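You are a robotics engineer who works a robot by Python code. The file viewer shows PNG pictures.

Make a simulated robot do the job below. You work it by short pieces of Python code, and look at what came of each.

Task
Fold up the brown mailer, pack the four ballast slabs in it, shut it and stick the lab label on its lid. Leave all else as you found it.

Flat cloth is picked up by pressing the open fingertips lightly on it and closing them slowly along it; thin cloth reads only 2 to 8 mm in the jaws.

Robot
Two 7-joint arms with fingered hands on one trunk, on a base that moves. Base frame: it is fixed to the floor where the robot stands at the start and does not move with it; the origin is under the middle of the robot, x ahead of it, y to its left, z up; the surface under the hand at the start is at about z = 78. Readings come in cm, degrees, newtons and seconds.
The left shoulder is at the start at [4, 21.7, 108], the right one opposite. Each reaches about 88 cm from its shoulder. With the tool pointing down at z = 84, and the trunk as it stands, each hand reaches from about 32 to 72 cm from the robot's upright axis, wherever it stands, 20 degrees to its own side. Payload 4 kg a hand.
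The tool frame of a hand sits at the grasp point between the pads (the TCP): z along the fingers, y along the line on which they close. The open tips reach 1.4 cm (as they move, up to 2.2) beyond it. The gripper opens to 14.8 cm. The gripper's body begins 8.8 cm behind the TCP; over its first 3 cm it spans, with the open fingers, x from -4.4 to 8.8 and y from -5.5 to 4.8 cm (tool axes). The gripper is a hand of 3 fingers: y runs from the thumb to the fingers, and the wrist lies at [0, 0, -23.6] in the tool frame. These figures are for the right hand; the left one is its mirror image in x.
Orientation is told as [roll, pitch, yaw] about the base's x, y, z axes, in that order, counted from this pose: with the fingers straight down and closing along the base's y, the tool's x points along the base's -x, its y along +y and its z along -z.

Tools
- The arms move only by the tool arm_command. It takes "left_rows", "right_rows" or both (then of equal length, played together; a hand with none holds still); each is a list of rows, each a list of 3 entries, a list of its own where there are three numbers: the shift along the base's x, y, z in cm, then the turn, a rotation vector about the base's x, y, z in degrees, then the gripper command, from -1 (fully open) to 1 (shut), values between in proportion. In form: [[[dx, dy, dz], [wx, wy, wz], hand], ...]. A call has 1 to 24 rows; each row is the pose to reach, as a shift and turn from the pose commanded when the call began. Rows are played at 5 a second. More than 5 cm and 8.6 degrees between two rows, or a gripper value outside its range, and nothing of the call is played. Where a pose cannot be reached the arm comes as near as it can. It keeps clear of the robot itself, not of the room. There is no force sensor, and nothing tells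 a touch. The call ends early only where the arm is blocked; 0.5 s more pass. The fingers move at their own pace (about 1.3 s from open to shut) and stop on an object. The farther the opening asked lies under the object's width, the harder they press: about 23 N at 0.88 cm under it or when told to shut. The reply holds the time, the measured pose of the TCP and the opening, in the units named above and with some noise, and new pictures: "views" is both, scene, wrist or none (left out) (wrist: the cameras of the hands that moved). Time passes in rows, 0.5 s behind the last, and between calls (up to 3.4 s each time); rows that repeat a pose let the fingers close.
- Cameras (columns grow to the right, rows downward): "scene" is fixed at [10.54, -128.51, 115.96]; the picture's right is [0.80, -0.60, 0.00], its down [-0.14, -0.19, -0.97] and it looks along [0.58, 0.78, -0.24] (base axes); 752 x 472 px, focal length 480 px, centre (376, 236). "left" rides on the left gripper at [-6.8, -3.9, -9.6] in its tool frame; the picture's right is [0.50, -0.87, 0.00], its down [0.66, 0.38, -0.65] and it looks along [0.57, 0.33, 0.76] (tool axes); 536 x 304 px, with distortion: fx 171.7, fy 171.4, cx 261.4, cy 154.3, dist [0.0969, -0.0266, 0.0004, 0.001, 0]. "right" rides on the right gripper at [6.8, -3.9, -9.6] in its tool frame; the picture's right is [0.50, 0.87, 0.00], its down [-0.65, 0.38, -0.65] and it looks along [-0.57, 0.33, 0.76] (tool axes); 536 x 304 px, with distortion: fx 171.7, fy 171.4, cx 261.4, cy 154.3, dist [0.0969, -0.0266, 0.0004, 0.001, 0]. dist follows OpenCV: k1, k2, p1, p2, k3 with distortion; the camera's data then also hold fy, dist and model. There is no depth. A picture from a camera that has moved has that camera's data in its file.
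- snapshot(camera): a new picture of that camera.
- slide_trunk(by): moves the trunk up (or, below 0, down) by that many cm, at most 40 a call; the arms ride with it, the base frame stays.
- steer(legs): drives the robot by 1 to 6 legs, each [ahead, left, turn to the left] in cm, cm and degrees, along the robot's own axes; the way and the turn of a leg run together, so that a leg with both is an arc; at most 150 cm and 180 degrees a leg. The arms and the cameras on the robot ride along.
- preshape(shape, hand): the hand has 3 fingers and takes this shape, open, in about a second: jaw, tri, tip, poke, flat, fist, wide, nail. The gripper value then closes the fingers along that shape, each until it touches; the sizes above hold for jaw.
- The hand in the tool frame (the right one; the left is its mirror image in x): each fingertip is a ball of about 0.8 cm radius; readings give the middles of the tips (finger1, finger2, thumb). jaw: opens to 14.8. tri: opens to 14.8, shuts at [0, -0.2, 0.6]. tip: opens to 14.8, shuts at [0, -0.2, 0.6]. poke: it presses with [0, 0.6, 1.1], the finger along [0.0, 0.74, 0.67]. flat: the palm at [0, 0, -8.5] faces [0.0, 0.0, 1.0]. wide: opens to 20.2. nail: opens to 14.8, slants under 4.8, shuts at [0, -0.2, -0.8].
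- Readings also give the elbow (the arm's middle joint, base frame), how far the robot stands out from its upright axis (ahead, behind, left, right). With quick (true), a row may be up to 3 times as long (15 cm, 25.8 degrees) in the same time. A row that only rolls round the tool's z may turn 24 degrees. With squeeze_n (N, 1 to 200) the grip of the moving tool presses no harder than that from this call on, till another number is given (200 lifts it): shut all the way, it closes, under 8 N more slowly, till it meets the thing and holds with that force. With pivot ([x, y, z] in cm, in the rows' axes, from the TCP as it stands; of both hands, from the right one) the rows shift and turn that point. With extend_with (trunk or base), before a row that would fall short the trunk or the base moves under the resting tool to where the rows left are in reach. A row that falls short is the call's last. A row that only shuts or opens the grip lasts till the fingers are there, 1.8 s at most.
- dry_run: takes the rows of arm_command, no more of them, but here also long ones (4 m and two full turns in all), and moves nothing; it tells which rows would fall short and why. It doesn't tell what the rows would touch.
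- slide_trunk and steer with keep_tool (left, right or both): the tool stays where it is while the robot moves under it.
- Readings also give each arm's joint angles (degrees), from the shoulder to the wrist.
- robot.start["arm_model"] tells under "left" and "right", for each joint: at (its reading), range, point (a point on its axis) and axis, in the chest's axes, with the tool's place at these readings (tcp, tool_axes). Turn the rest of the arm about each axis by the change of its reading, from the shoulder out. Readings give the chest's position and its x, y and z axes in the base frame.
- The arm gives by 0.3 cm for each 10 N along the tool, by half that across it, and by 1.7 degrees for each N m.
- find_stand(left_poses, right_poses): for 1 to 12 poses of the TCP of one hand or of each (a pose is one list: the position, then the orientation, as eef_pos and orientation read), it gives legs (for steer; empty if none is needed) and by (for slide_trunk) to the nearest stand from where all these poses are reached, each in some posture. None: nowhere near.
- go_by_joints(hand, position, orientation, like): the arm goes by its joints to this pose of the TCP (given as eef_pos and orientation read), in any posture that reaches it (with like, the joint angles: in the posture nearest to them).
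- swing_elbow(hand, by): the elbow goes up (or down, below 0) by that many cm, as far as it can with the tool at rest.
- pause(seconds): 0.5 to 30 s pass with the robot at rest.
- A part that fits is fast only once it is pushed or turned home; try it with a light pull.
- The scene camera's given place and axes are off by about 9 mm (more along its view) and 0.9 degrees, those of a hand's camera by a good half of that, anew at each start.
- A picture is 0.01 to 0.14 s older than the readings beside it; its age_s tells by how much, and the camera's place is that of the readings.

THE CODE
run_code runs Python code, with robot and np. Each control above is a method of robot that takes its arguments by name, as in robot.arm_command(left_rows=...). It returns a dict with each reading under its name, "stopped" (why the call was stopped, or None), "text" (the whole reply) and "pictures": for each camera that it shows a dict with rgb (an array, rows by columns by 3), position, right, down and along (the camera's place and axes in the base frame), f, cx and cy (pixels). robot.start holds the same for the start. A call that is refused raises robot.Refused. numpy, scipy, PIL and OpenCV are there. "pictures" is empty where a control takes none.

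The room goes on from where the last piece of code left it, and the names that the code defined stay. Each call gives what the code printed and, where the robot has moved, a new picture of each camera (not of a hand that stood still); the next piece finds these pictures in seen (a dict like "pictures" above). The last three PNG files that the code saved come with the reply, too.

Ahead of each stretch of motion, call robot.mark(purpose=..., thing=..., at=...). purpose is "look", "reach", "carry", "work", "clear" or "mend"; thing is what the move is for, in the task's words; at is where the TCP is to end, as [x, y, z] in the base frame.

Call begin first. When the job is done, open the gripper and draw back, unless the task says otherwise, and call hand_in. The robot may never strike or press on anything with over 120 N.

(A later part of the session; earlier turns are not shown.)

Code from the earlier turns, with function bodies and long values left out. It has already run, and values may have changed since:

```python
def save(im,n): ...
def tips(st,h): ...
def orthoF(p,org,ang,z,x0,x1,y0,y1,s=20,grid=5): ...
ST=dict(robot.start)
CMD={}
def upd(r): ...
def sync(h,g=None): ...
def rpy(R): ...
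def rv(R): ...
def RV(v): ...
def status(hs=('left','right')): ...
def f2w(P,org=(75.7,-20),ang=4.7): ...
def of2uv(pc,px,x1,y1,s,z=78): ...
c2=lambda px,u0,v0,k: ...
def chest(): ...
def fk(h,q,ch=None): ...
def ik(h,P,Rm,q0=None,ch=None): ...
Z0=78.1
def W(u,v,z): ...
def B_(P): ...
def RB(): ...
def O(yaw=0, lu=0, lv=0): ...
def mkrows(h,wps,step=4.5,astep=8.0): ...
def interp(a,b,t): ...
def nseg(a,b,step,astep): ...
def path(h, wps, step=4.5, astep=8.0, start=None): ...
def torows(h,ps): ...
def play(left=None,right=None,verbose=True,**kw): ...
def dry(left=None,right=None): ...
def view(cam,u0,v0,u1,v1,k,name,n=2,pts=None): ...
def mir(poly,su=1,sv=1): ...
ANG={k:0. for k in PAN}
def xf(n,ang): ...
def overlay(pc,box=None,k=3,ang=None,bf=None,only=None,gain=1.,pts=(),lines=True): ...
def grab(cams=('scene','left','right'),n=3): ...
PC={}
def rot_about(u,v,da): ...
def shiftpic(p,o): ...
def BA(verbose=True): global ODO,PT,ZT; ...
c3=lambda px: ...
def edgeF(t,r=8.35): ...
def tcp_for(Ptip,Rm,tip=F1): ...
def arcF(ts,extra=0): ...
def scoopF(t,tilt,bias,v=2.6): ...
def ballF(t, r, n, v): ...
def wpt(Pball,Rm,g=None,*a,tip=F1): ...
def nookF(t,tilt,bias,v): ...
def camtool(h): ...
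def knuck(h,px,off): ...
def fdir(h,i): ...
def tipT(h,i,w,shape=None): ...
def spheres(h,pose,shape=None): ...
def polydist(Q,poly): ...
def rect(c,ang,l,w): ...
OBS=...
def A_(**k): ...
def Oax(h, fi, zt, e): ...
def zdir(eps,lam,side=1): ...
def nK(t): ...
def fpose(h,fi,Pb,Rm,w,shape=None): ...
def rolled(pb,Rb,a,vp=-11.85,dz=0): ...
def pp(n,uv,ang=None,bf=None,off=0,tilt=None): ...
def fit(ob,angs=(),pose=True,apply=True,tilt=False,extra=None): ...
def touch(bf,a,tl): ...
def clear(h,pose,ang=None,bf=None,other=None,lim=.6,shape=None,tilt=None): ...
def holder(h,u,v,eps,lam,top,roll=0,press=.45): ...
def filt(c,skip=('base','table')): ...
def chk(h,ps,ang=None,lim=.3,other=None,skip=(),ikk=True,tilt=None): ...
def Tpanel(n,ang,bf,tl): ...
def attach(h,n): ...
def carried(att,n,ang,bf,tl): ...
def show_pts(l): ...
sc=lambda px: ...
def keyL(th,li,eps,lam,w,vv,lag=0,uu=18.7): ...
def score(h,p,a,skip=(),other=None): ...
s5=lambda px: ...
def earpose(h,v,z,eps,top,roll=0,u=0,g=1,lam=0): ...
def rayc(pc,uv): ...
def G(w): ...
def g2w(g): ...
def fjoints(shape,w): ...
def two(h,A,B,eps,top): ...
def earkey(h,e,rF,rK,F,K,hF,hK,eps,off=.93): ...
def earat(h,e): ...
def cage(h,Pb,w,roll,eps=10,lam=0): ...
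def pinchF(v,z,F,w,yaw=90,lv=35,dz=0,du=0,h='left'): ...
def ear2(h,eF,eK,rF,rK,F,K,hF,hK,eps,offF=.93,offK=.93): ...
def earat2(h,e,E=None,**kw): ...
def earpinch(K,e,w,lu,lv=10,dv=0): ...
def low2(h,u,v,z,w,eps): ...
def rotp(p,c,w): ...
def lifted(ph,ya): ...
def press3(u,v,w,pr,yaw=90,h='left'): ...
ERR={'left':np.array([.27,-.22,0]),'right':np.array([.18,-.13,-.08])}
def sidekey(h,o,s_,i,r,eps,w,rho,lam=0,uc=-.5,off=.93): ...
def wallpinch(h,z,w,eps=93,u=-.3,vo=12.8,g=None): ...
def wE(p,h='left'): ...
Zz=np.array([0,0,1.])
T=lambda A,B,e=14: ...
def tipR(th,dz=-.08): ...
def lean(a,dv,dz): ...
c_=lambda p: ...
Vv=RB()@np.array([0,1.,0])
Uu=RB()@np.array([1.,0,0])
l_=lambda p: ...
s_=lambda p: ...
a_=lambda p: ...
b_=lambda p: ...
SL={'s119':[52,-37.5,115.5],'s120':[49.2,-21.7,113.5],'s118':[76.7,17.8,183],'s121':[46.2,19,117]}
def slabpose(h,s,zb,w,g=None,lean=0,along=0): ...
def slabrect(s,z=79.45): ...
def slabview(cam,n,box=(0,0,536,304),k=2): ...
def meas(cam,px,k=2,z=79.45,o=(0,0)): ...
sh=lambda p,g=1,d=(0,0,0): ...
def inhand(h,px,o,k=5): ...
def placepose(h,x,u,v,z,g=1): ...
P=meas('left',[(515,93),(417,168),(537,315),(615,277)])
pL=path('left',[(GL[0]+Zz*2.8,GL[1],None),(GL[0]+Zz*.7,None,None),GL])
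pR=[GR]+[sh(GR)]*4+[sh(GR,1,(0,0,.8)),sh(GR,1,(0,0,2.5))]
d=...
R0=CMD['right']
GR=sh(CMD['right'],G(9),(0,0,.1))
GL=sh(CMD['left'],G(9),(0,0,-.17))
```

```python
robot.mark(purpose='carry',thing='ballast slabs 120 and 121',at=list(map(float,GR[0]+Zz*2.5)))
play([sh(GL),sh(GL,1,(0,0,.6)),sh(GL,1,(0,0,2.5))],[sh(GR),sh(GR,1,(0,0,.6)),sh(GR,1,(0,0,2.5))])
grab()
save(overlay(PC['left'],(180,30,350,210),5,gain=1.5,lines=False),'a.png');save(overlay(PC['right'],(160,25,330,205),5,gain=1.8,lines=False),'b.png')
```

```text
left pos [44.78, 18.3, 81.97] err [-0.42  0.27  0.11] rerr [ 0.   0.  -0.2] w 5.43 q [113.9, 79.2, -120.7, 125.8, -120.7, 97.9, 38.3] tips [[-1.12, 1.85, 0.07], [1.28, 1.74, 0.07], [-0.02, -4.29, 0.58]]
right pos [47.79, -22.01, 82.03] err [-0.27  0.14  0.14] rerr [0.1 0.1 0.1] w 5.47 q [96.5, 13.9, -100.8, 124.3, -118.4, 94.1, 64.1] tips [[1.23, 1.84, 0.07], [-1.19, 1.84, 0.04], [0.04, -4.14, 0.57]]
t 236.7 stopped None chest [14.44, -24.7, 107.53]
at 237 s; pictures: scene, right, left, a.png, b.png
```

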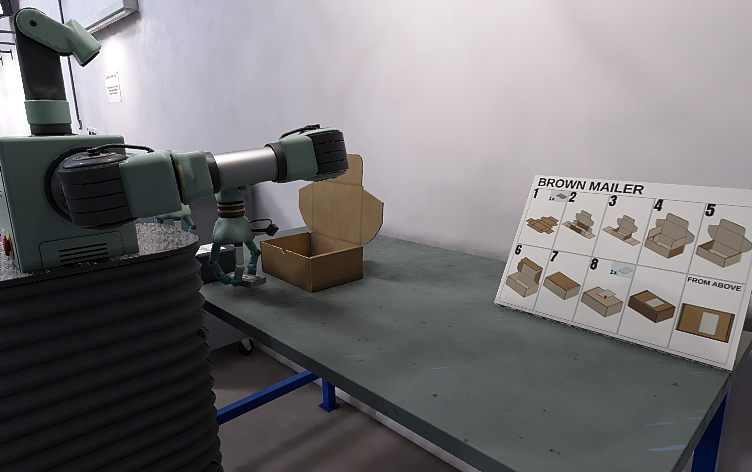

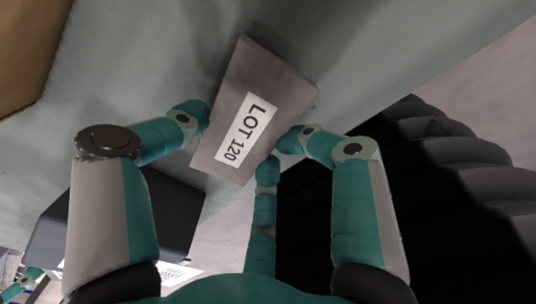

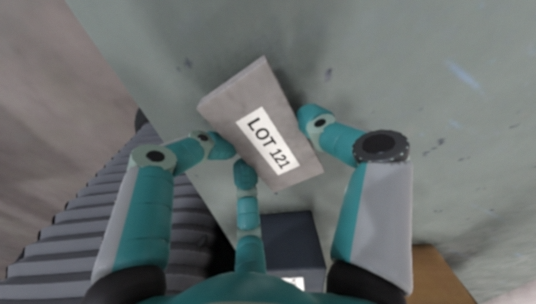

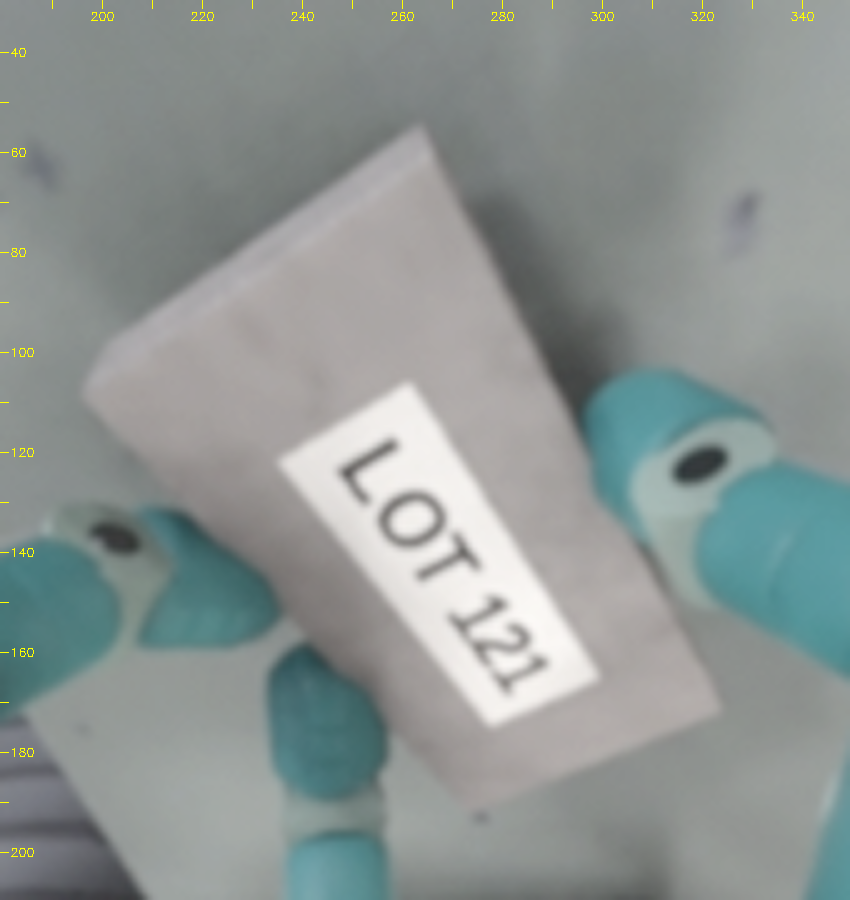

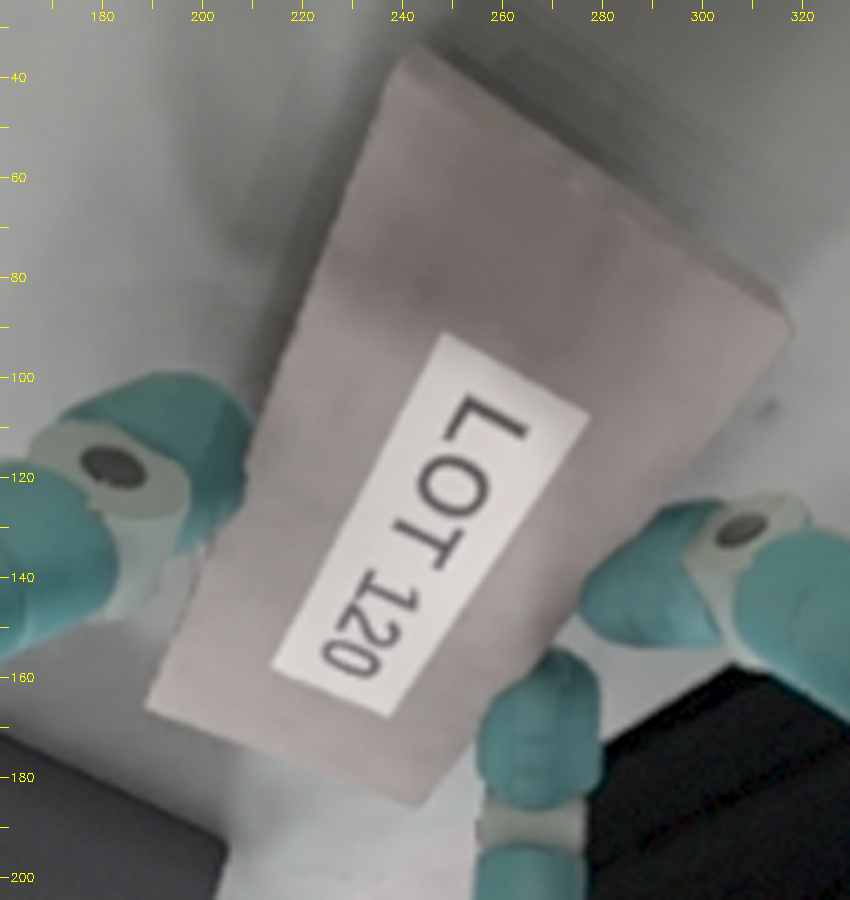

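```python
xL=inhand('left',[(436,160),(84,392),(475,812),(722,708)],(180,30))
xR=inhand('right',[(396,70),(794,332),(418,807),(147,706)],(160,25))
ERR['left']=np.array([.22,-.12,-.12]);ERR['right']=np.array([.1,-.25,-.08])
PRb=placepose('right',xR,.55,-4.1,1.62+xR[2]+1.35+.08);R0=CMD['right'];L0=CMD['left']
top=sh(PRb,1,(0,0,Z0+11.4-PRb[0][2]))
pR=path('right',[(R0[0]+np.array([.3,-.1,7.5]),interp(R0,top,.2)[1],1),(R0[0]*.75+top[0]*.25+Zz*6.6,interp(R0,top,.42)[1],1),top,(PRb[0]+Zz*2,None,None,3.3),(PRb[0]+Zz*.6,None,None),PRb],astep=8.4)
WL=[W(0,23,11.8),O(180),1]
pL=path('left',[(L0[0]+np.array([1,0,7.5]),interp(L0,WL,.15)[1],1,2.5),WL+[2.0]])
print(len(pR),len(pL),B_(PRb[0]))
chk('right',pR,lim=.6,other=pL);chk('left',pL,lim=1.5);dry(pL,pR)
robot.mark(purpose='carry',thing='ballast slab 120',at=list(map(float,PRb[0])))
play(pL,pR)
grab()
print(B_(tips(ST,'right')))
save(overlay(PC['right'],(0,0,536,304),2,gain=1.8,lines=False),'b.png')
```

```text
left top centre (tool) [ 0.02 -1.04 -0.2 ] rot [-2.8 -1.1 -0.5] res 0.6
 tips in slab frame [[-1.16, 2.87, 0.44], [1.24, 2.78, 0.38], [0.0, -3.28, 0.63]]
right top centre (tool) [ 0.12 -1.27 -0.08] rot [-2.4  0.8 -0.4] res 0.1
 tips in slab frame [[1.08, 3.11, 0.29], [-1.34, 3.09, 0.23], [-0.07, -2.9, 0.53]]
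18 17 [ 0.7629709  -3.08972409  2.89313964]
last q [  89.3   15.   -94.8   79.1 -121.5  102.3  124.3]
last q [ 104.7   35.7 -103.7   87.  -110.4  103.8  105.2]
every row is in reach
left fingertips at the last pose, as now bent (base frame): [[65.0, 0.8, 89.8], [67.4, 1.1, 89.8], [65.6, 6.9, 89.3]]
right fingertips at the last pose, as now bent (base frame): [[67.4, -21.6, 81.0], [69.9, -21.5, 81.0], [69.1, -27.5, 80.6]]
left pos [66.09, 2.55, 89.98] err [-0.12  0.13  0.08] rerr [-0.   0.1 -0.3] w 5.44 q [104.9, 36.8, -102.7, 88.7, -111.2, 104.8, 105.3] tips [[-1.13, 1.68, 0.02], [1.37, 1.58, 0.09], [-0.09, -4.33, 0.5]]
right pos [68.86, -23.34, 81.31] err [-0.1   0.19  0.32] rerr [ 0.1 -0.4  0.1] w 5.43 q [90.0, 15.4, -94.5, 81.8, -122.0, 102.8, 126.3] tips [[1.16, 1.72, 0.14], [-1.07, 1.71, 0.13], [-0.03, -4.14, 0.62]]
t 240.9 stopped None chest [14.51, -24.74, 107.62]
[[-0.4721007  -1.16312822  3.06490725]
 [ 1.75770383 -1.18359612  3.09045775]
 [ 0.69382001 -7.02781017  2.58300001]]
at 241 s; pictures: scene, right, left, b.png
```

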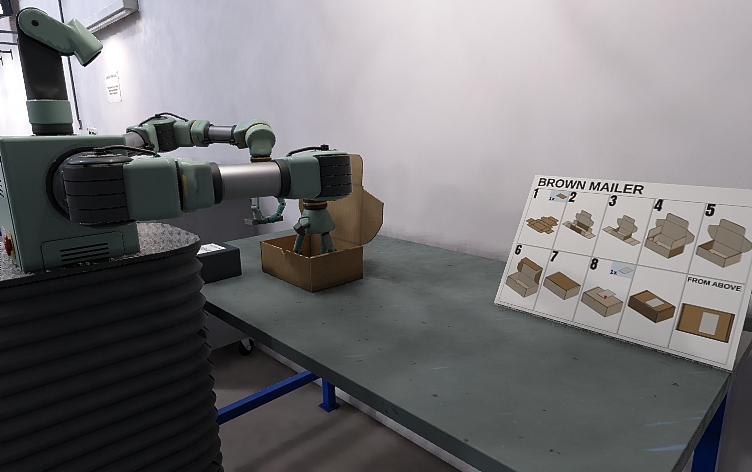

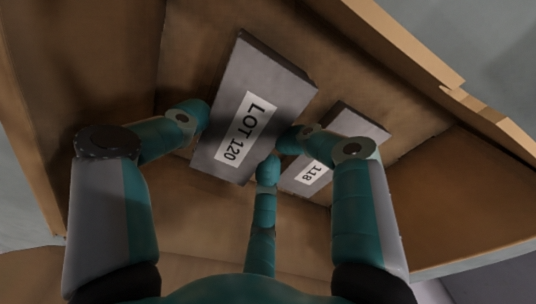

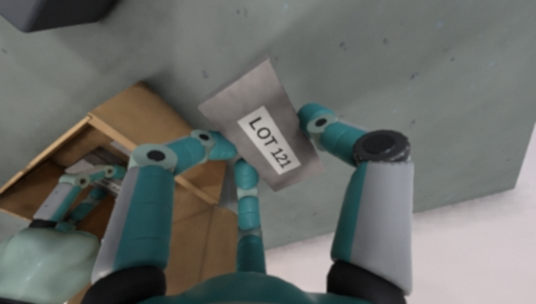

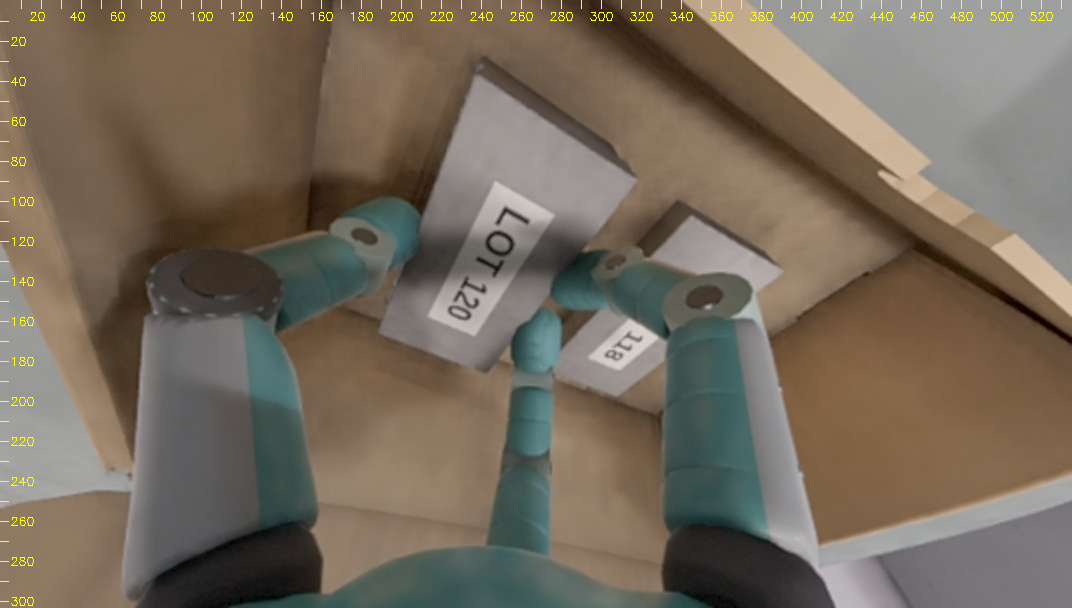

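```python
for k in ('s119','s120','s118','s121'): OBS.pop(k,None)
def LA(lam,phi,tau,K=88): return A_(K=K,lid=lam+90-K,flL=phi,flR=phi,tuck=tau)
SG={'left':1,'right':-1};SS={'left':'L','right':'R'}
def Pfl(h,s,r,a,off=.93): return B_(pp('fl'+SS[h],(16.1+s,SG[h]*(10.8+r)),a,off=-off)[0])
def Ptk(h,t,v,a,off=.93): return B_(pp('tuck',(31.2+t,SG[h]*v),a,off=-off)[0])
def Pld(h,s,v,a,off=.93): return B_(pp('lid',(16.1+s,SG[h]*v),a,off=-off)[0])
def Oside(h,rho,eps,yaw):
    r=np.radians(rho);return Oax(h,0,zdir(eps,yaw,SG[h]),[-np.sin(r),0,np.cos(r)])
def ph1(h,lam,phi,s,r,rho,eps,yaw,w,K=88,off=.93,tau=0):
    a=LA(lam,phi,tau,K);return fpose(h,2,Pfl(h,s,r,a,off),Oside(h,rho,eps,yaw),w),a
def tipsB(h,p): return np.array([B_(p[0]+p[1]@tipT(h,i,g2w(p[2]))) for i in range(3)])
def inlid(P,a):
    Rr,t=xf('lid',a);q=(np.atleast_2d(P)-[0,0,.12]-t)@Rr;return np.c_[q[:,0]-16.1,q[:,2],q[:,1]]
K1=[(-5.7,0,7.3,6.3,42,2,13,12.5,84.3,1.7),(-3,5,7.3,6.4,38,2,12,12.5,85.5),(4,15,7.3,6.3,32,2,10,12.5,87),(9,27,7.3,6.1,28,1,8,12.8,88),(11,42,7.3,5.8,23,0,6,13,88),(11,58,7.4,5.5,18,-1,4,13.3,88),(10,74,7.8,5.2,14,-2,2,13.6,88),(9,88,8.3,5.0,11,-3,0,13.9,88),(8,100,8.8,4.9,9,-4,0,14.2,88)]
for h in ('left','right'):
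    q=np.array([60,50,-65,60,-70,90,90.])
    for k in K1:
        p,a=ph1(h,*k);q,e=ik(h,p[0],p[1],q)
        print(k[:2],inlid(tipsB(h,p),a).round(1).tolist(),{kk:v for kk,v in clear(h,p,a,lim=.5).items() if 'thtip' not in kk},q,e)
```

```text
(-5.7, 0) [[19.0, 1.8, 16.1], [16.2, -9.8, 18.9], [7.3, -1.7, 17.1]] {'thmid/flL': 0.4, 'thdist/flL': 0.4} [ 72.1  32.3 -53.5  44.2 -59.5  87.8  90.3] 0.0
(-3, 5) [[19.3, 1.7, 16.5], [15.2, -9.5, 19.0], [7.3, -0.4, 17.3]] {'thmid/flL': 0.2, 'thdist/flL': -0.3} [ 70.7  34.7 -53.4  49.1 -58.4  86.5  95.8] 0.0
(4, 15) [[19.5, 0.2, 16.6], [13.0, -10.0, 18.7], [7.3, 0.7, 17.1]] {'thmid/flL': 0.4, 'thdist/flL': -0.0} [ 69.7  36.3 -54.   52.4 -57.3  86.9 101.5] 0.0
(9, 27) [[19.5, -0.5, 16.5], [11.3, -9.8, 18.1], [7.3, 1.9, 16.7]] {'thdist/flL': 0.3} [ 68.   37.4 -54.   55.3 -55.8  87.1 104.7] 0.0
(11, 42) [[19.3, -0.7, 15.9], [9.9, -9.1, 17.0], [7.3, 3.2, 15.7]] {} [ 67.   37.  -54.5  56.1 -54.6  87.9 108. ] 0.0
(11, 58) [[19.3, -0.9, 14.9], [9.0, -8.6, 15.4], [7.4, 4.2, 14.5]] {} [ 66.9  35.6 -55.4  55.2 -53.9  89.3 111. ] 0.0
(10, 74) [[19.6, -1.0, 13.7], [8.7, -8.4, 13.7], [7.8, 4.7, 13.1]] {} [ 67.6  33.4 -56.3  53.1 -53.5  91.2 113.2] 0.0
(9, 88) [[20.1, -1.3, 12.6], [8.8, -8.4, 12.0], [8.3, 5.0, 11.9]] {} [ 69.   30.7 -57.4  49.6 -53.6  94.2 113.9] 0.0
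(8, 100) [[20.7, -1.6, 11.8], [9.0, -8.7, 11.0], [8.8, 5.0, 10.9]] {} [ 69.2  29.5 -57.2  49.1 -52.8  93.3 116.2] 0.0
(-5.7, 0) [[19.0, 1.8, -16.1], [16.2, -9.8, -18.9], [7.3, -1.7, -17.1]] {'thmid/flR': 0.4, 'thdist/flR': 0.4} [ 69.2  38.1 -51.6  50.6 -57.8  84.1  93.3] 0.0
(-3, 5) [[19.3, 1.7, -16.5], [15.2, -9.5, -19.0], [7.3, -0.4, -17.3]] {'thmid/flR': 0.2, 'thdist/flR': -0.3} [ 67.9  40.3 -51.6  54.8 -56.6  83.2  98.3] 0.0
(4, 15) [[19.5, 0.2, -16.6], [13.0, -10.0, -18.7], [7.3, 0.7, -17.1]] {'thmid/flR': 0.4, 'thdist/flR': -0.0} [ 66.9  41.8 -52.2  57.8 -55.4  83.7 103.7] 0.0
(9, 27) [[19.5, -0.5, -16.5], [11.3, -9.8, -18.1], [7.3, 1.9, -16.7]] {'thdist/flR': 0.3} [ 65.2  42.7 -52.2  60.4 -53.8  84.1 106.5] 0.0
(11, 42) [[19.3, -0.7, -15.9], [9.9, -9.1, -17.0], [7.3, 3.2, -15.7]] {} [ 64.3  42.3 -52.7  61.1 -52.5  84.8 109.7] 0.0
(11, 58) [[19.3, -0.9, -14.9], [9.0, -8.6, -15.4], [7.4, 4.2, -14.5]] {} [ 64.2  40.9 -53.7  60.3 -51.7  86.1 112.7] 0.0
(10, 74) [[19.6, -1.0, -13.7], [8.7, -8.4, -13.7], [7.8, 4.7, -13.1]] {} [ 65.1  38.8 -54.7  58.5 -51.3  87.8 115.1] 0.0
(9, 88) [[20.1, -1.3, -12.6], [8.8, -8.4, -12.0], [8.3, 5.0, -11.9]] {} [ 66.5  36.3 -55.8  55.4 -51.4  90.5 116.1] 0.0
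(8, 100) [[20.7, -1.6, -11.8], [9.0, -8.7, -11.0], [8.8, 5.0, -10.9]] {} [ 66.7  35.1 -55.7  55.  -50.5  89.5 118.5] 0.0
at 241 s; pictures: none, as the robot has not moved
```

```python
K1=[(-5.7,0,7.3,6.3,42,2,11,12.5,84.3,1.8),(-3,5,7.3,6.4,38,2,10,12.5,85.5,1.0),(4,15,7.3,6.3,32,2,9,12.5,87),(9,27,7.3,6.1,28,1,8,12.8,88),(11,42,7.3,5.8,23,0,6,13,88),(11,58,7.4,5.5,18,-1,4,13.3,88),(10,74,7.8,5.2,14,-2,2,13.6,88),(9,88,8.3,5.0,11,-3,0,13.9,88),(8,100,8.8,4.9,9,-4,0,14.2,88)]
ANG.update(K=84.3,lid=0)
def tostart(h,frm,tail):
    s=SG[h];S0=ph1(h,*K1[0])[0];S0=[S0[0]+ERR[h],S0[1],S0[2]]
    w1=[frm[0]+Zz*(Z0+11.3-frm[0][2]),frm[1],G(8.8)]
    rr=lambda t:interp(w1,S0,t)[1]
    w2=[W(0,s*14,16.5),rr(.35),G(8.8)];w3=[W(3.5,s*23,20),rr(.68),G(10)];w4=[S0[0]+Vv*s*5.2-Uu*1.6,rr(.97),S0[2]];w5=[S0[0]+Vv*s*2.6,S0[1],S0[2]]
    p=[sh(frm,G(6.5),(0,0,-.1)),sh(frm,G(8.8),(0,0,-.05)),sh(frm,G(8.8),(0,0,.1))]
    return p+path(h,[(frm[0]+Zz*3,None,None),w1,w2,w3,w4]+([w5,S0] if tail else []),start=p[-1],astep=8.4)
Vv=RB()@np.array([0,1.,0]);Uu=RB()@np.array([1.,0,0])
pR=tostart('right',CMD['right'],False)
PLb=placepose('left',xL,.35,4.0,1.62+xL[2]+1.35+.15);L0=CMD['left']
pL=[L0]*7+path('left',[(PLb[0]+Zz*(Z0+11.6-PLb[0][2]),PLb[1],1,3.0),(PLb[0]+Zz*2,None,None,3.0),(PLb[0]+Zz*.6,None,None),PLb])
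print(len(pR),len(pL));chk('right',pR,lim=1.0,other=pL,skip=('base','table'));chk('left',pL,lim=.6);dry(pL,pR)
print([clear('right',p,lim=6) for p in pR[-1:]],min(np.linalg.norm(a[0]-b[0]) for a,b in zip(pL,pR)))
```

```text
18 19
0 {'thprox/iR': 1.0} 
1 {'thprox/sR': 0.9, 'thprox/iR': 0.7, 'thmid/iR': 0.8} 
2 {'thprox/sR': 0.8, 'thprox/iR': 0.7, 'thmid/iR': 0.8} 
3 {'thmid/sR': 0.8, 'thmid/iR': 0.8} 
last q [ 72.1  39.5 -50.9  41.1 -66.1 100.6  83.8]
last q [  92.1    9.9 -100.    75.7 -115.4   97.5  123.4]
every row is in reach
left fingertips at the last pose, as now bent (base frame): [[67.0, -19.2, 80.8], [69.4, -18.9, 80.8], [67.7, -13.1, 80.3]]
right fingertips at the last pose, as now bent (base frame): [[80.6, -42.4, 102.4], [82.8, -42.7, 101.7], [80.0, -42.3, 96.4]]
[{'thmid/flR': 5.7, 'thdist/flR': 4.7, 'thtip/flR': 3.7, 'wrist/card': 5.2}] 26.10566658035896
at 241 s; pictures: scene
```

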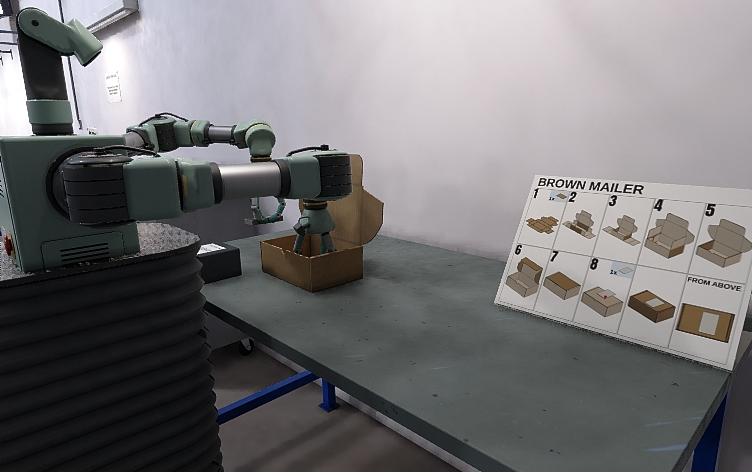

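```python
robot.mark(purpose='carry',thing='ballast slab 121',at=list(map(float,PLb[0])))
play(pL,pR)
grab()
print(B_(tips(ST,'left')))
save(overlay(PC['left'],(0,0,536,304),2,gain=1.6,lines=False),'a.png');save(overlay(PC['right'],(0,0,536,304),2,gain=1.5),'b.png')
```

```text
left pos [68.0, -17.75, 81.16] err [-0.28 -0.09  0.26] rerr [ 0.6 -0.1 -0.2] w 5.53 q [93.6, 10.9, -101.0, 78.4, -114.4, 96.9, 125.0] tips [[-1.11, 1.52, 0.05], [1.28, 1.53, 0.09], [0.01, -4.42, 0.65]]
right pos [81.2, -42.8, 100.6] err [-0.19  0.09  0.36] rerr [ 0.   0.2 -0.2] w 12.32 q [71.1, 41.4, -50.3, 46.7, -64.5, 96.7, 87.9] tips [[6.14, 3.47, 0.57], [-6.09, 3.49, 0.57], [-0.1, -7.03, 0.58]]
t 246.7 stopped None chest [14.49, -25.06, 107.56]
[[-0.88302712  1.24611436  2.99214842]
 [ 1.50669573  1.20447698  2.95621729]
 [ 0.3175613   7.17650187  2.4563393 ]]
at 247 s; pictures: scene, right, left, a.png, b.png
```

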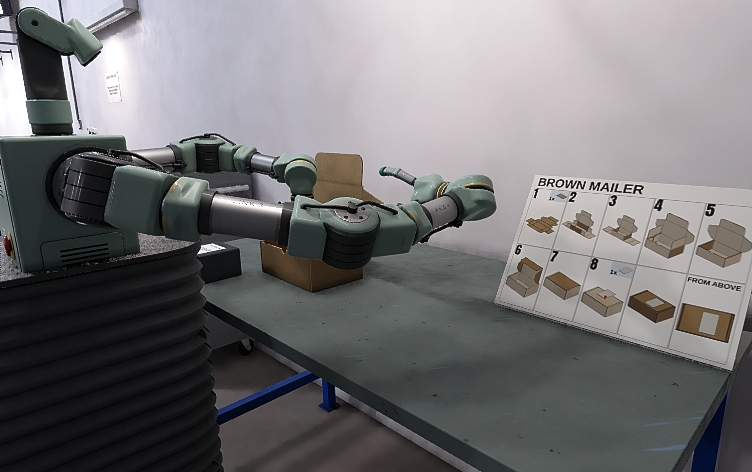

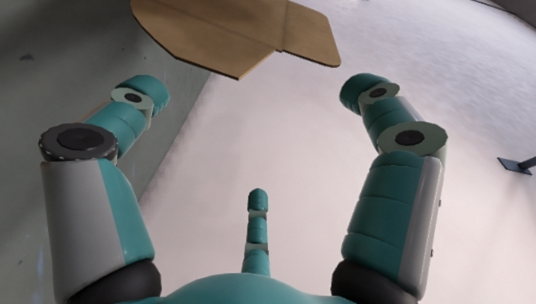

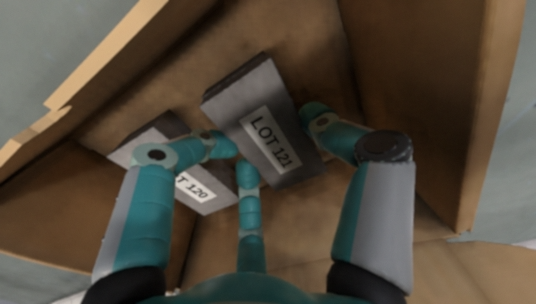

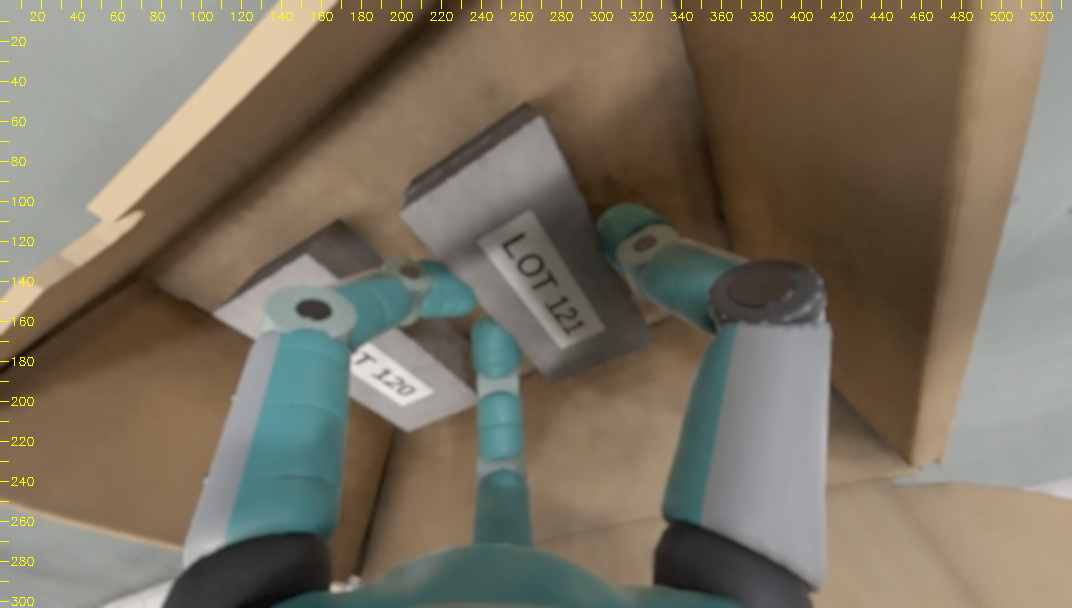

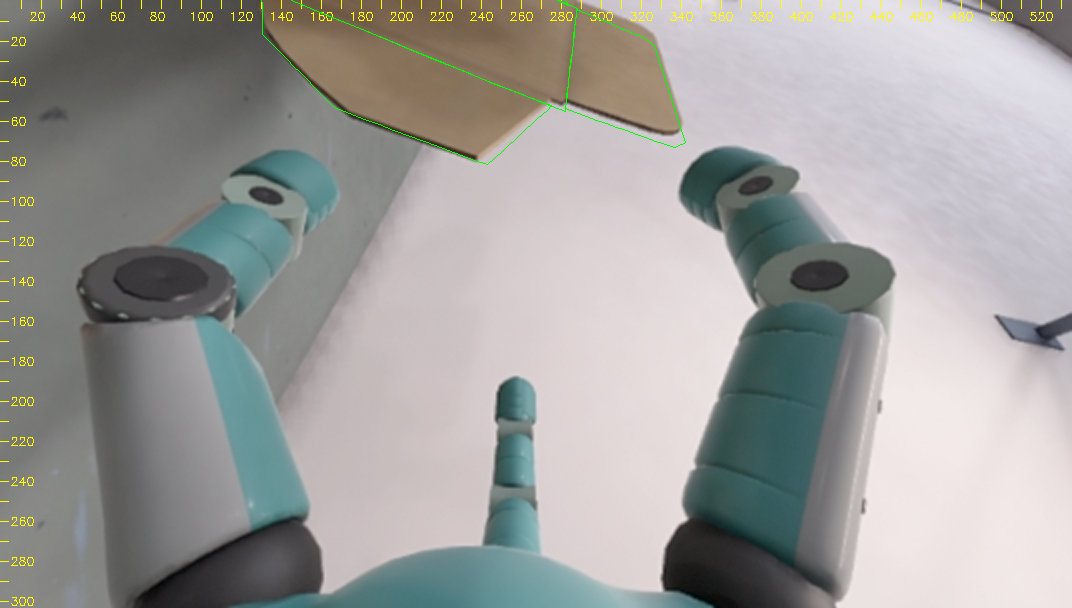

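```python
INV=dict(PC['left'])
save(overlay(PC['left'],(410,190,536,304),8,gain=1.3,lines=False),'a.png');save(overlay(PC['left'],(410,190,536,304),8,gain=1.3),'b.png')
save(overlay(PC['left'],(0,0,536,304),2,gain=1.6),'c.png')
```

```text
at 247 s; pictures: a.png, b.png, c.png
```

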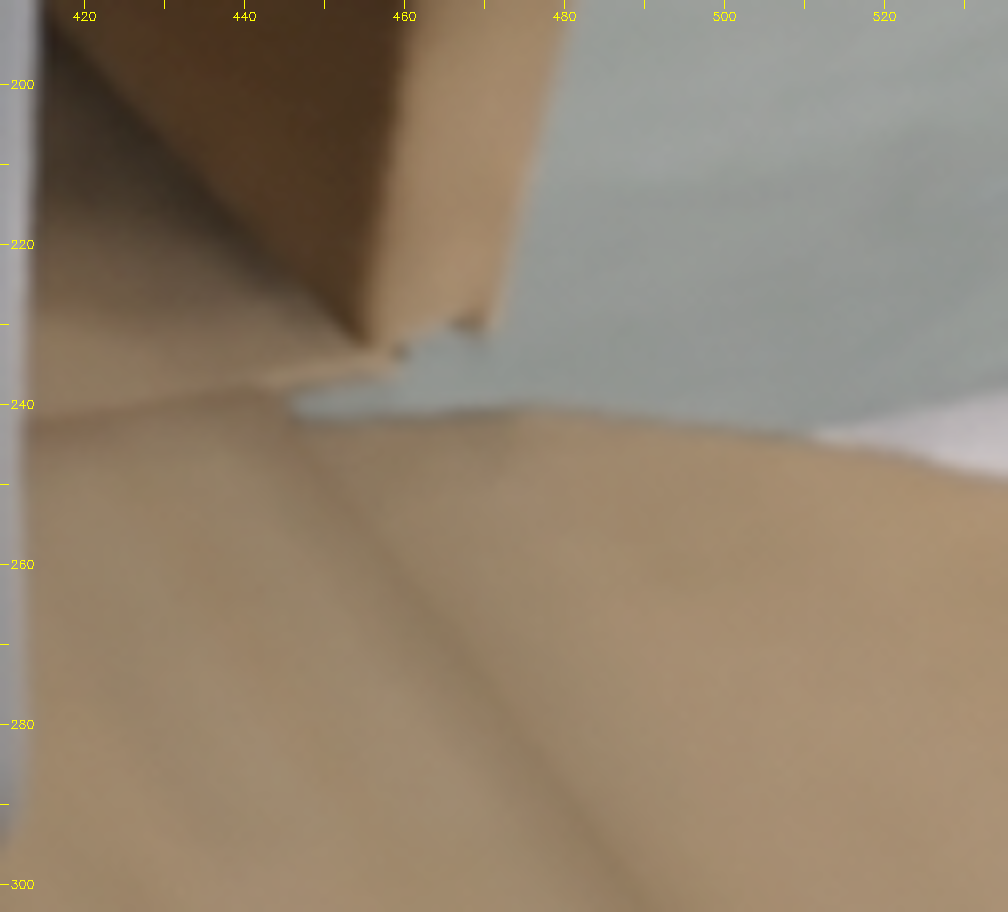

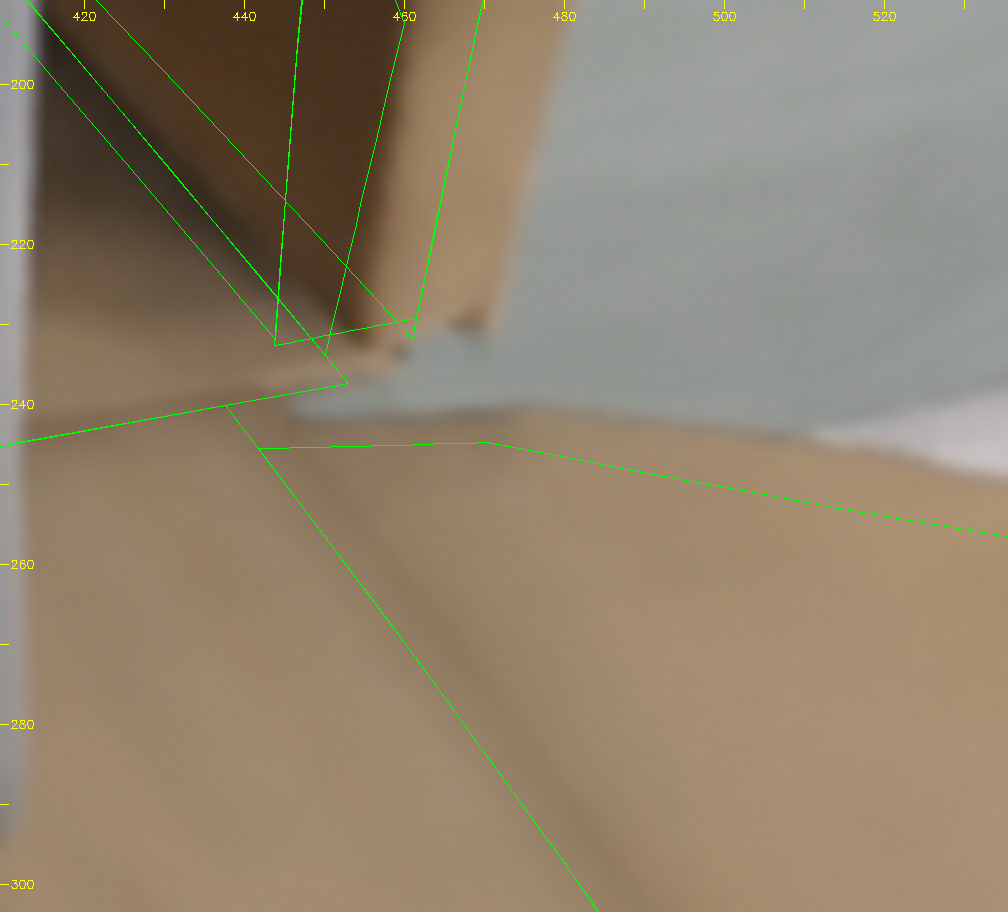

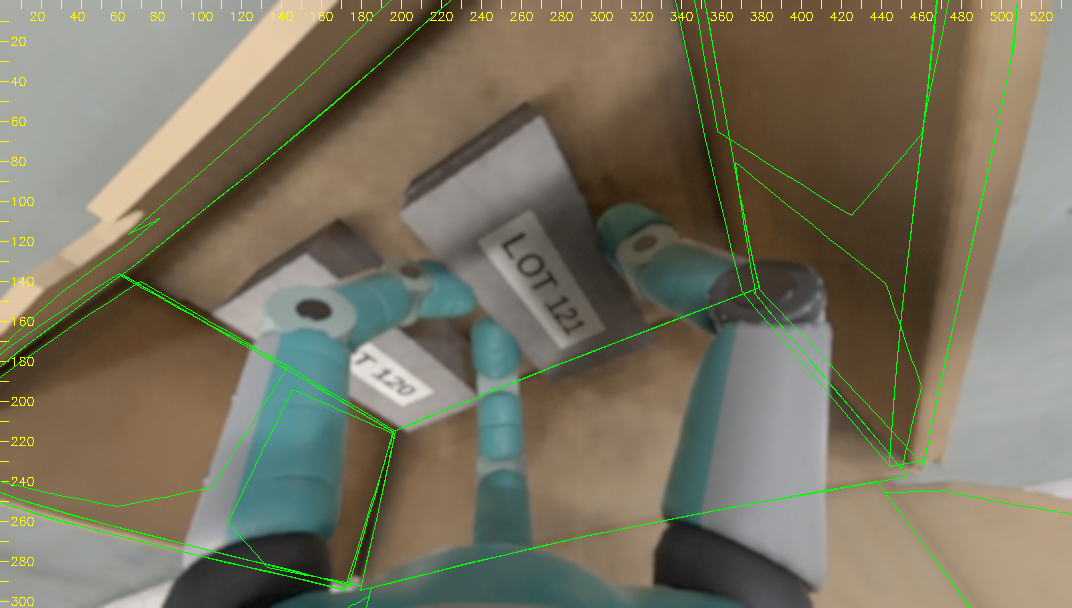

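```python
pL=tostart('left',CMD['left'],False)
chk('left',pL,lim=.7,skip=('base','table'));dry(pL)
robot.mark(purpose='reach',thing='lid flaps of the brown mailer',at=list(map(float,pL[-1][0])))
play(pL[:7])
grab(('left',));INV2=dict(PC['left']);save(overlay(PC['left'],(0,0,536,304),2,gain=1.6,lines=False),'c.png')
play(pL[7:])
grab()
save(overlay(PC['left'],(150,0,450,150),3,gain=1.3),'a.png');save(overlay(PC['right'],(90,0,390,150),3,gain=1.5),'b.png')
```

```text
last q [ 77.7  33.1 -61.1  31.  -61.9 104.9  77.1]
every row is in reach
left fingertips at the last pose, as now bent (base frame): [[77.2, 3.1, 102.0], [79.4, 3.8, 101.3], [76.5, 2.9, 96.0]]
left pos [67.66, -14.83, 90.87] err [-0.27  0.05  0.17] rerr [ 0.2 -0.1 -0.2] w 8.91 q [100.6, 19.4, -94.4, 82.9, -107.5, 100.7, 121.6] tips [[-4.52, 2.59, 0.69], [4.49, 2.59, 0.58], [-0.05, -5.29, 0.67]]
t 249.8 stopped None chest [14.59, -24.86, 107.5]
left pos [77.78, 3.63, 100.12] err [-0.21  0.36 -0.08] rerr [-0.  -0.  -0.2] w 12.46 q [76.7, 35.6, -60.8, 36.1, -60.4, 102.3, 79.4] tips [[-6.07, 3.48, 0.62], [6.1, 3.58, 0.53], [-0.04, -6.93, 0.58]]
t 253.3 stopped None chest [14.6, -24.86, 107.5]
at 253 s; pictures: scene, left, c.png, a.png, b.png
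```

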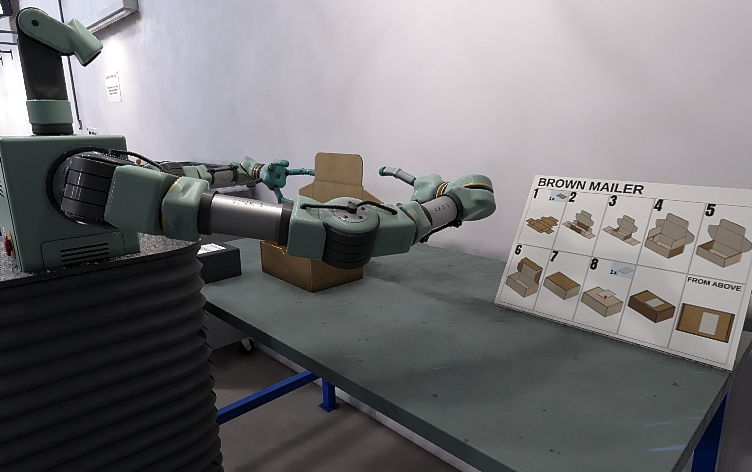

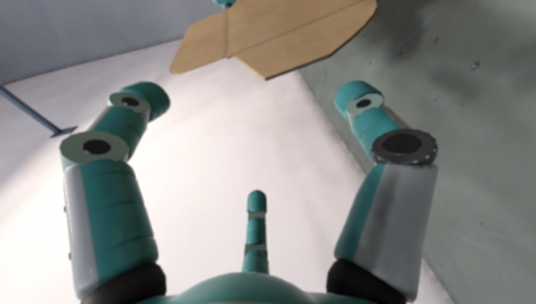

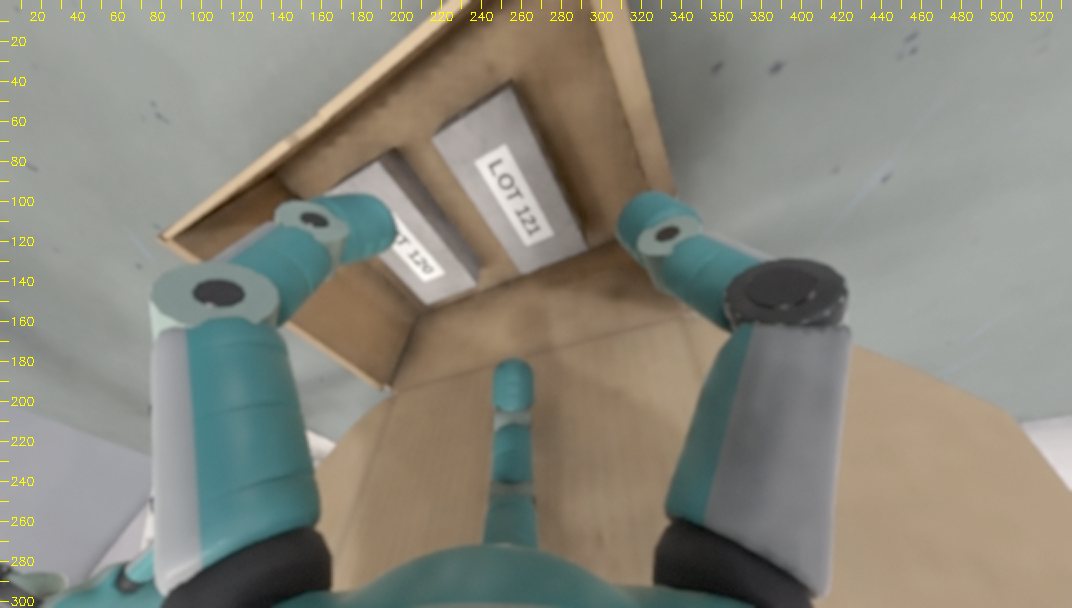

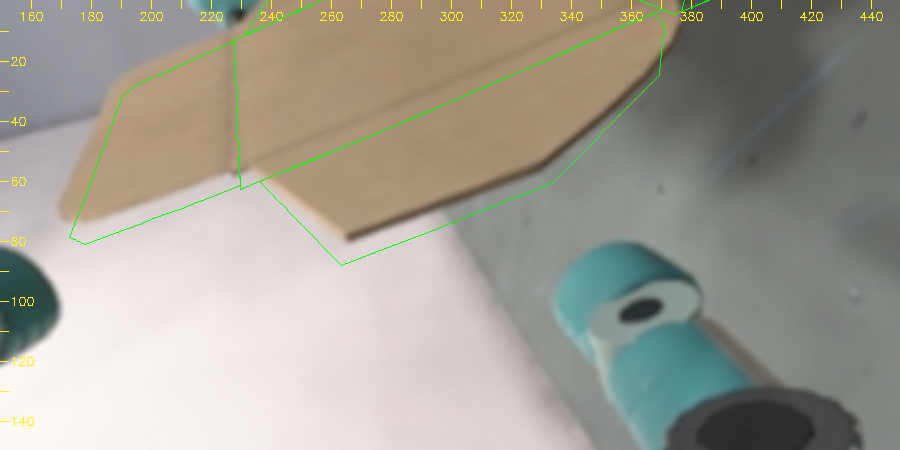

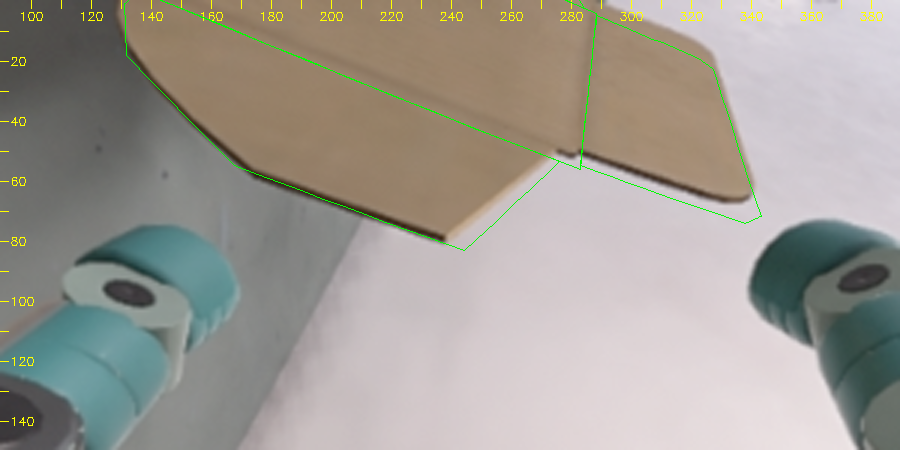

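```python
save(overlay(PC['scene'],(240,140,400,300),6,gain=1.3),'a.png')
a_=lambda p:c2(p,150,0,3);b_=lambda p:c2(p,90,0,3);i_=lambda p:c2(p,0,0,2)
PC['inv']=INV;PC['inv2']=INV2
ob=[('flL',(28.2,18.4),'left',a_((347,238))),('flL',(22.3,18.3),'left',a_((542,163))),('lid',(31.2,10.8),'left',a_((233,173))),('tuck',(38.6,10.1),'left',a_((62,217))),('tuck',(38.6,-10.1),'left',a_((115,80))),('lid',(31.2,-10.8),'left',a_((232,30))),
('flR',(28.2,-18.4),'right',b_((445,239))),('flR',(22.3,-18.3),'right',b_((253,175))),('lid',(31.2,-10.8),'right',b_((577,155))),('tuck',(38.6,-10.1),'right',b_((748,197))),('tuck',(38.6,10.1),'right',b_((710,48))),
('lid',(16.1,10.8),'inv',c2((275,392),410,190,8)),('F',(-16.1,-11.55),'inv2',i_((165,237))),('K',(16.1,-11.55),'inv2',i_((388,390))),('base',(7.6,-11.0),'inv2',i_((417,316))),('base',(-7.6,-11.0),'inv2',i_((277,176))),
('base',(-7.75,-11.85),'scene',np.array([311.3,292])),('base',(-7.75,11.6),'scene',np.array([262.5,270.5]))]
fit(ob,angs=('K','lid','F','flL','flR','tuck'))
print(B_(tips(ST,'left')),B_(tips(ST,'right')))
```

```text
[ 68.18 -20.34   4.84] [0. 0. 0.] {'K': 87.1, 'lid': -1.5, 'F': 88.9, 'flL': 0.9, 'flR': -3.4, 'tuck': 0.0} [4.8 5.3 0.5 4.4 2.  0.9 7.7 4.1 2.7 6.9 1.7 1.3 0.1 3.3 4.  1.7 0.7 0.5]
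[[ 7.10174963 21.26161838 27.11140343]
 [18.49892913 23.59217995 23.53372511]
 [ 9.48825254 22.66076109 15.40338893]] [[  6.58648225 -21.53767304  27.55385785]
 [ 17.96378541 -24.04651144  23.83418007]
 [  9.0773681  -22.9768693   15.68322594]]
at 253 s; pictures: a.png
```

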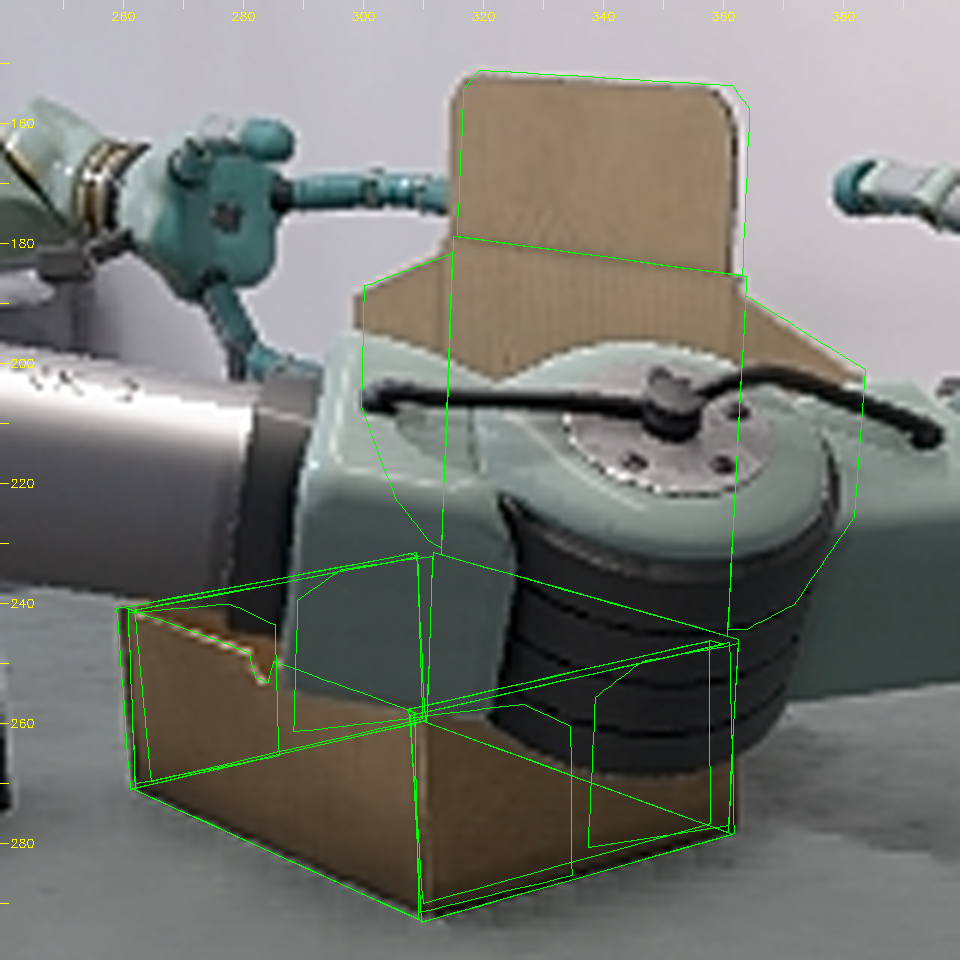

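```python
Vv=RB()@np.array([0,1.,0]);Uu=RB()@np.array([1.,0,0])
ERR['left']=np.array([.21,-.3,.05]);ERR['right']=np.array([.19,-.12,-.3])
K1=[(-4.4,0,7.3,6.3,42,2,11,12.5,87,1.9),(-3,4,7.3,6.4,39,2,10,12.5,87,1.1),(2,10,7.3,6.4,35,2,9.5,12.5,87.5),(6,18,7.3,6.3,31,2,9,12.5,88),(9,29,7.3,6.1,27,1,8,12.5,88.5),(11,43,7.3,5.8,23,0,6,12.5,89),(11,58,7.4,5.5,18,-1,4,13.3,89),(10,73,7.8,5.2,14,-2,2,13.3,89),(9,87,8.3,5.0,11,-3,0,14.2,89),(8,99,8.8,4.9,9,-4,0,14.2,89)]
PP={}
for h in ('left','right'):
    ks=[wE(ph1(h,*k)[0],h) for k in K1[:6]]
    PP[h]=path(h,[(ks[0][0]+Vv*SG[h]*3,ks[0][1],ks[0][2]),ks[0]]+ks[1:],step=2.0)
    chk(h,PP[h][:4],lim=.6,ikk=False)
print(len(PP['left']),len(PP['right']));dry(PP['left'],PP['right'])
robot.mark(purpose='work',thing='lid side flaps of the brown mailer',at=list(map(float,PP['right'][-1][0])))
play(PP['left'],PP['right'])
grab()
an=ph1('left',*K1[5])[1]
save(overlay(PC['left'],(0,0,536,304),2,gain=1.3,ang=an),'a.png');save(overlay(PC['right'],(0,0,536,304),2,gain=1.5,ang=an),'b.png');save(overlay(PC['scene'],(240,140,400,300),6,gain=1.3,ang=an),'c.png')
```

```text
3 {'thmid/flR': 0.6, 'thdist/flR': 0.4} 
9 9
every row is in reach
left fingertips at the last pose, as now bent (base frame): [[71.5, -4.2, 105.3], [81.1, -2.4, 97.9], [70.1, -4.5, 93.2]]
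right fingertips at the last pose, as now bent (base frame): [[74.3, -35.6, 105.1], [84.0, -35.9, 97.7], [72.8, -35.6, 93.0]]
left pos [73.99, -3.06, 98.81] err [-0.42  0.29  0.03] rerr [ 0.1 -0.4 -0.3] w 12.49 q [66.9, 39.8, -57.2, 60.6, -50.4, 84.5, 108.1] tips [[-6.07, 3.48, 0.62], [6.1, 3.58, 0.53], [-0.04, -6.93, 0.58]]
right pos [77.14, -36.3, 98.66] err [-0.07  0.19  0.23] rerr [-0.1  0.1 -0.1] w 12.49 q [62.1, 41.5, -48.2, 63.2, -56.3, 84.7, 112.1] tips [[6.14, 3.47, 0.57], [-6.09, 3.49, 0.57], [-0.1, -7.03, 0.58]]
t 255.7 stopped None chest [14.62, -24.86, 107.5]
at 256 s; pictures: scene, right, left, a.png, b.png, c.png
```

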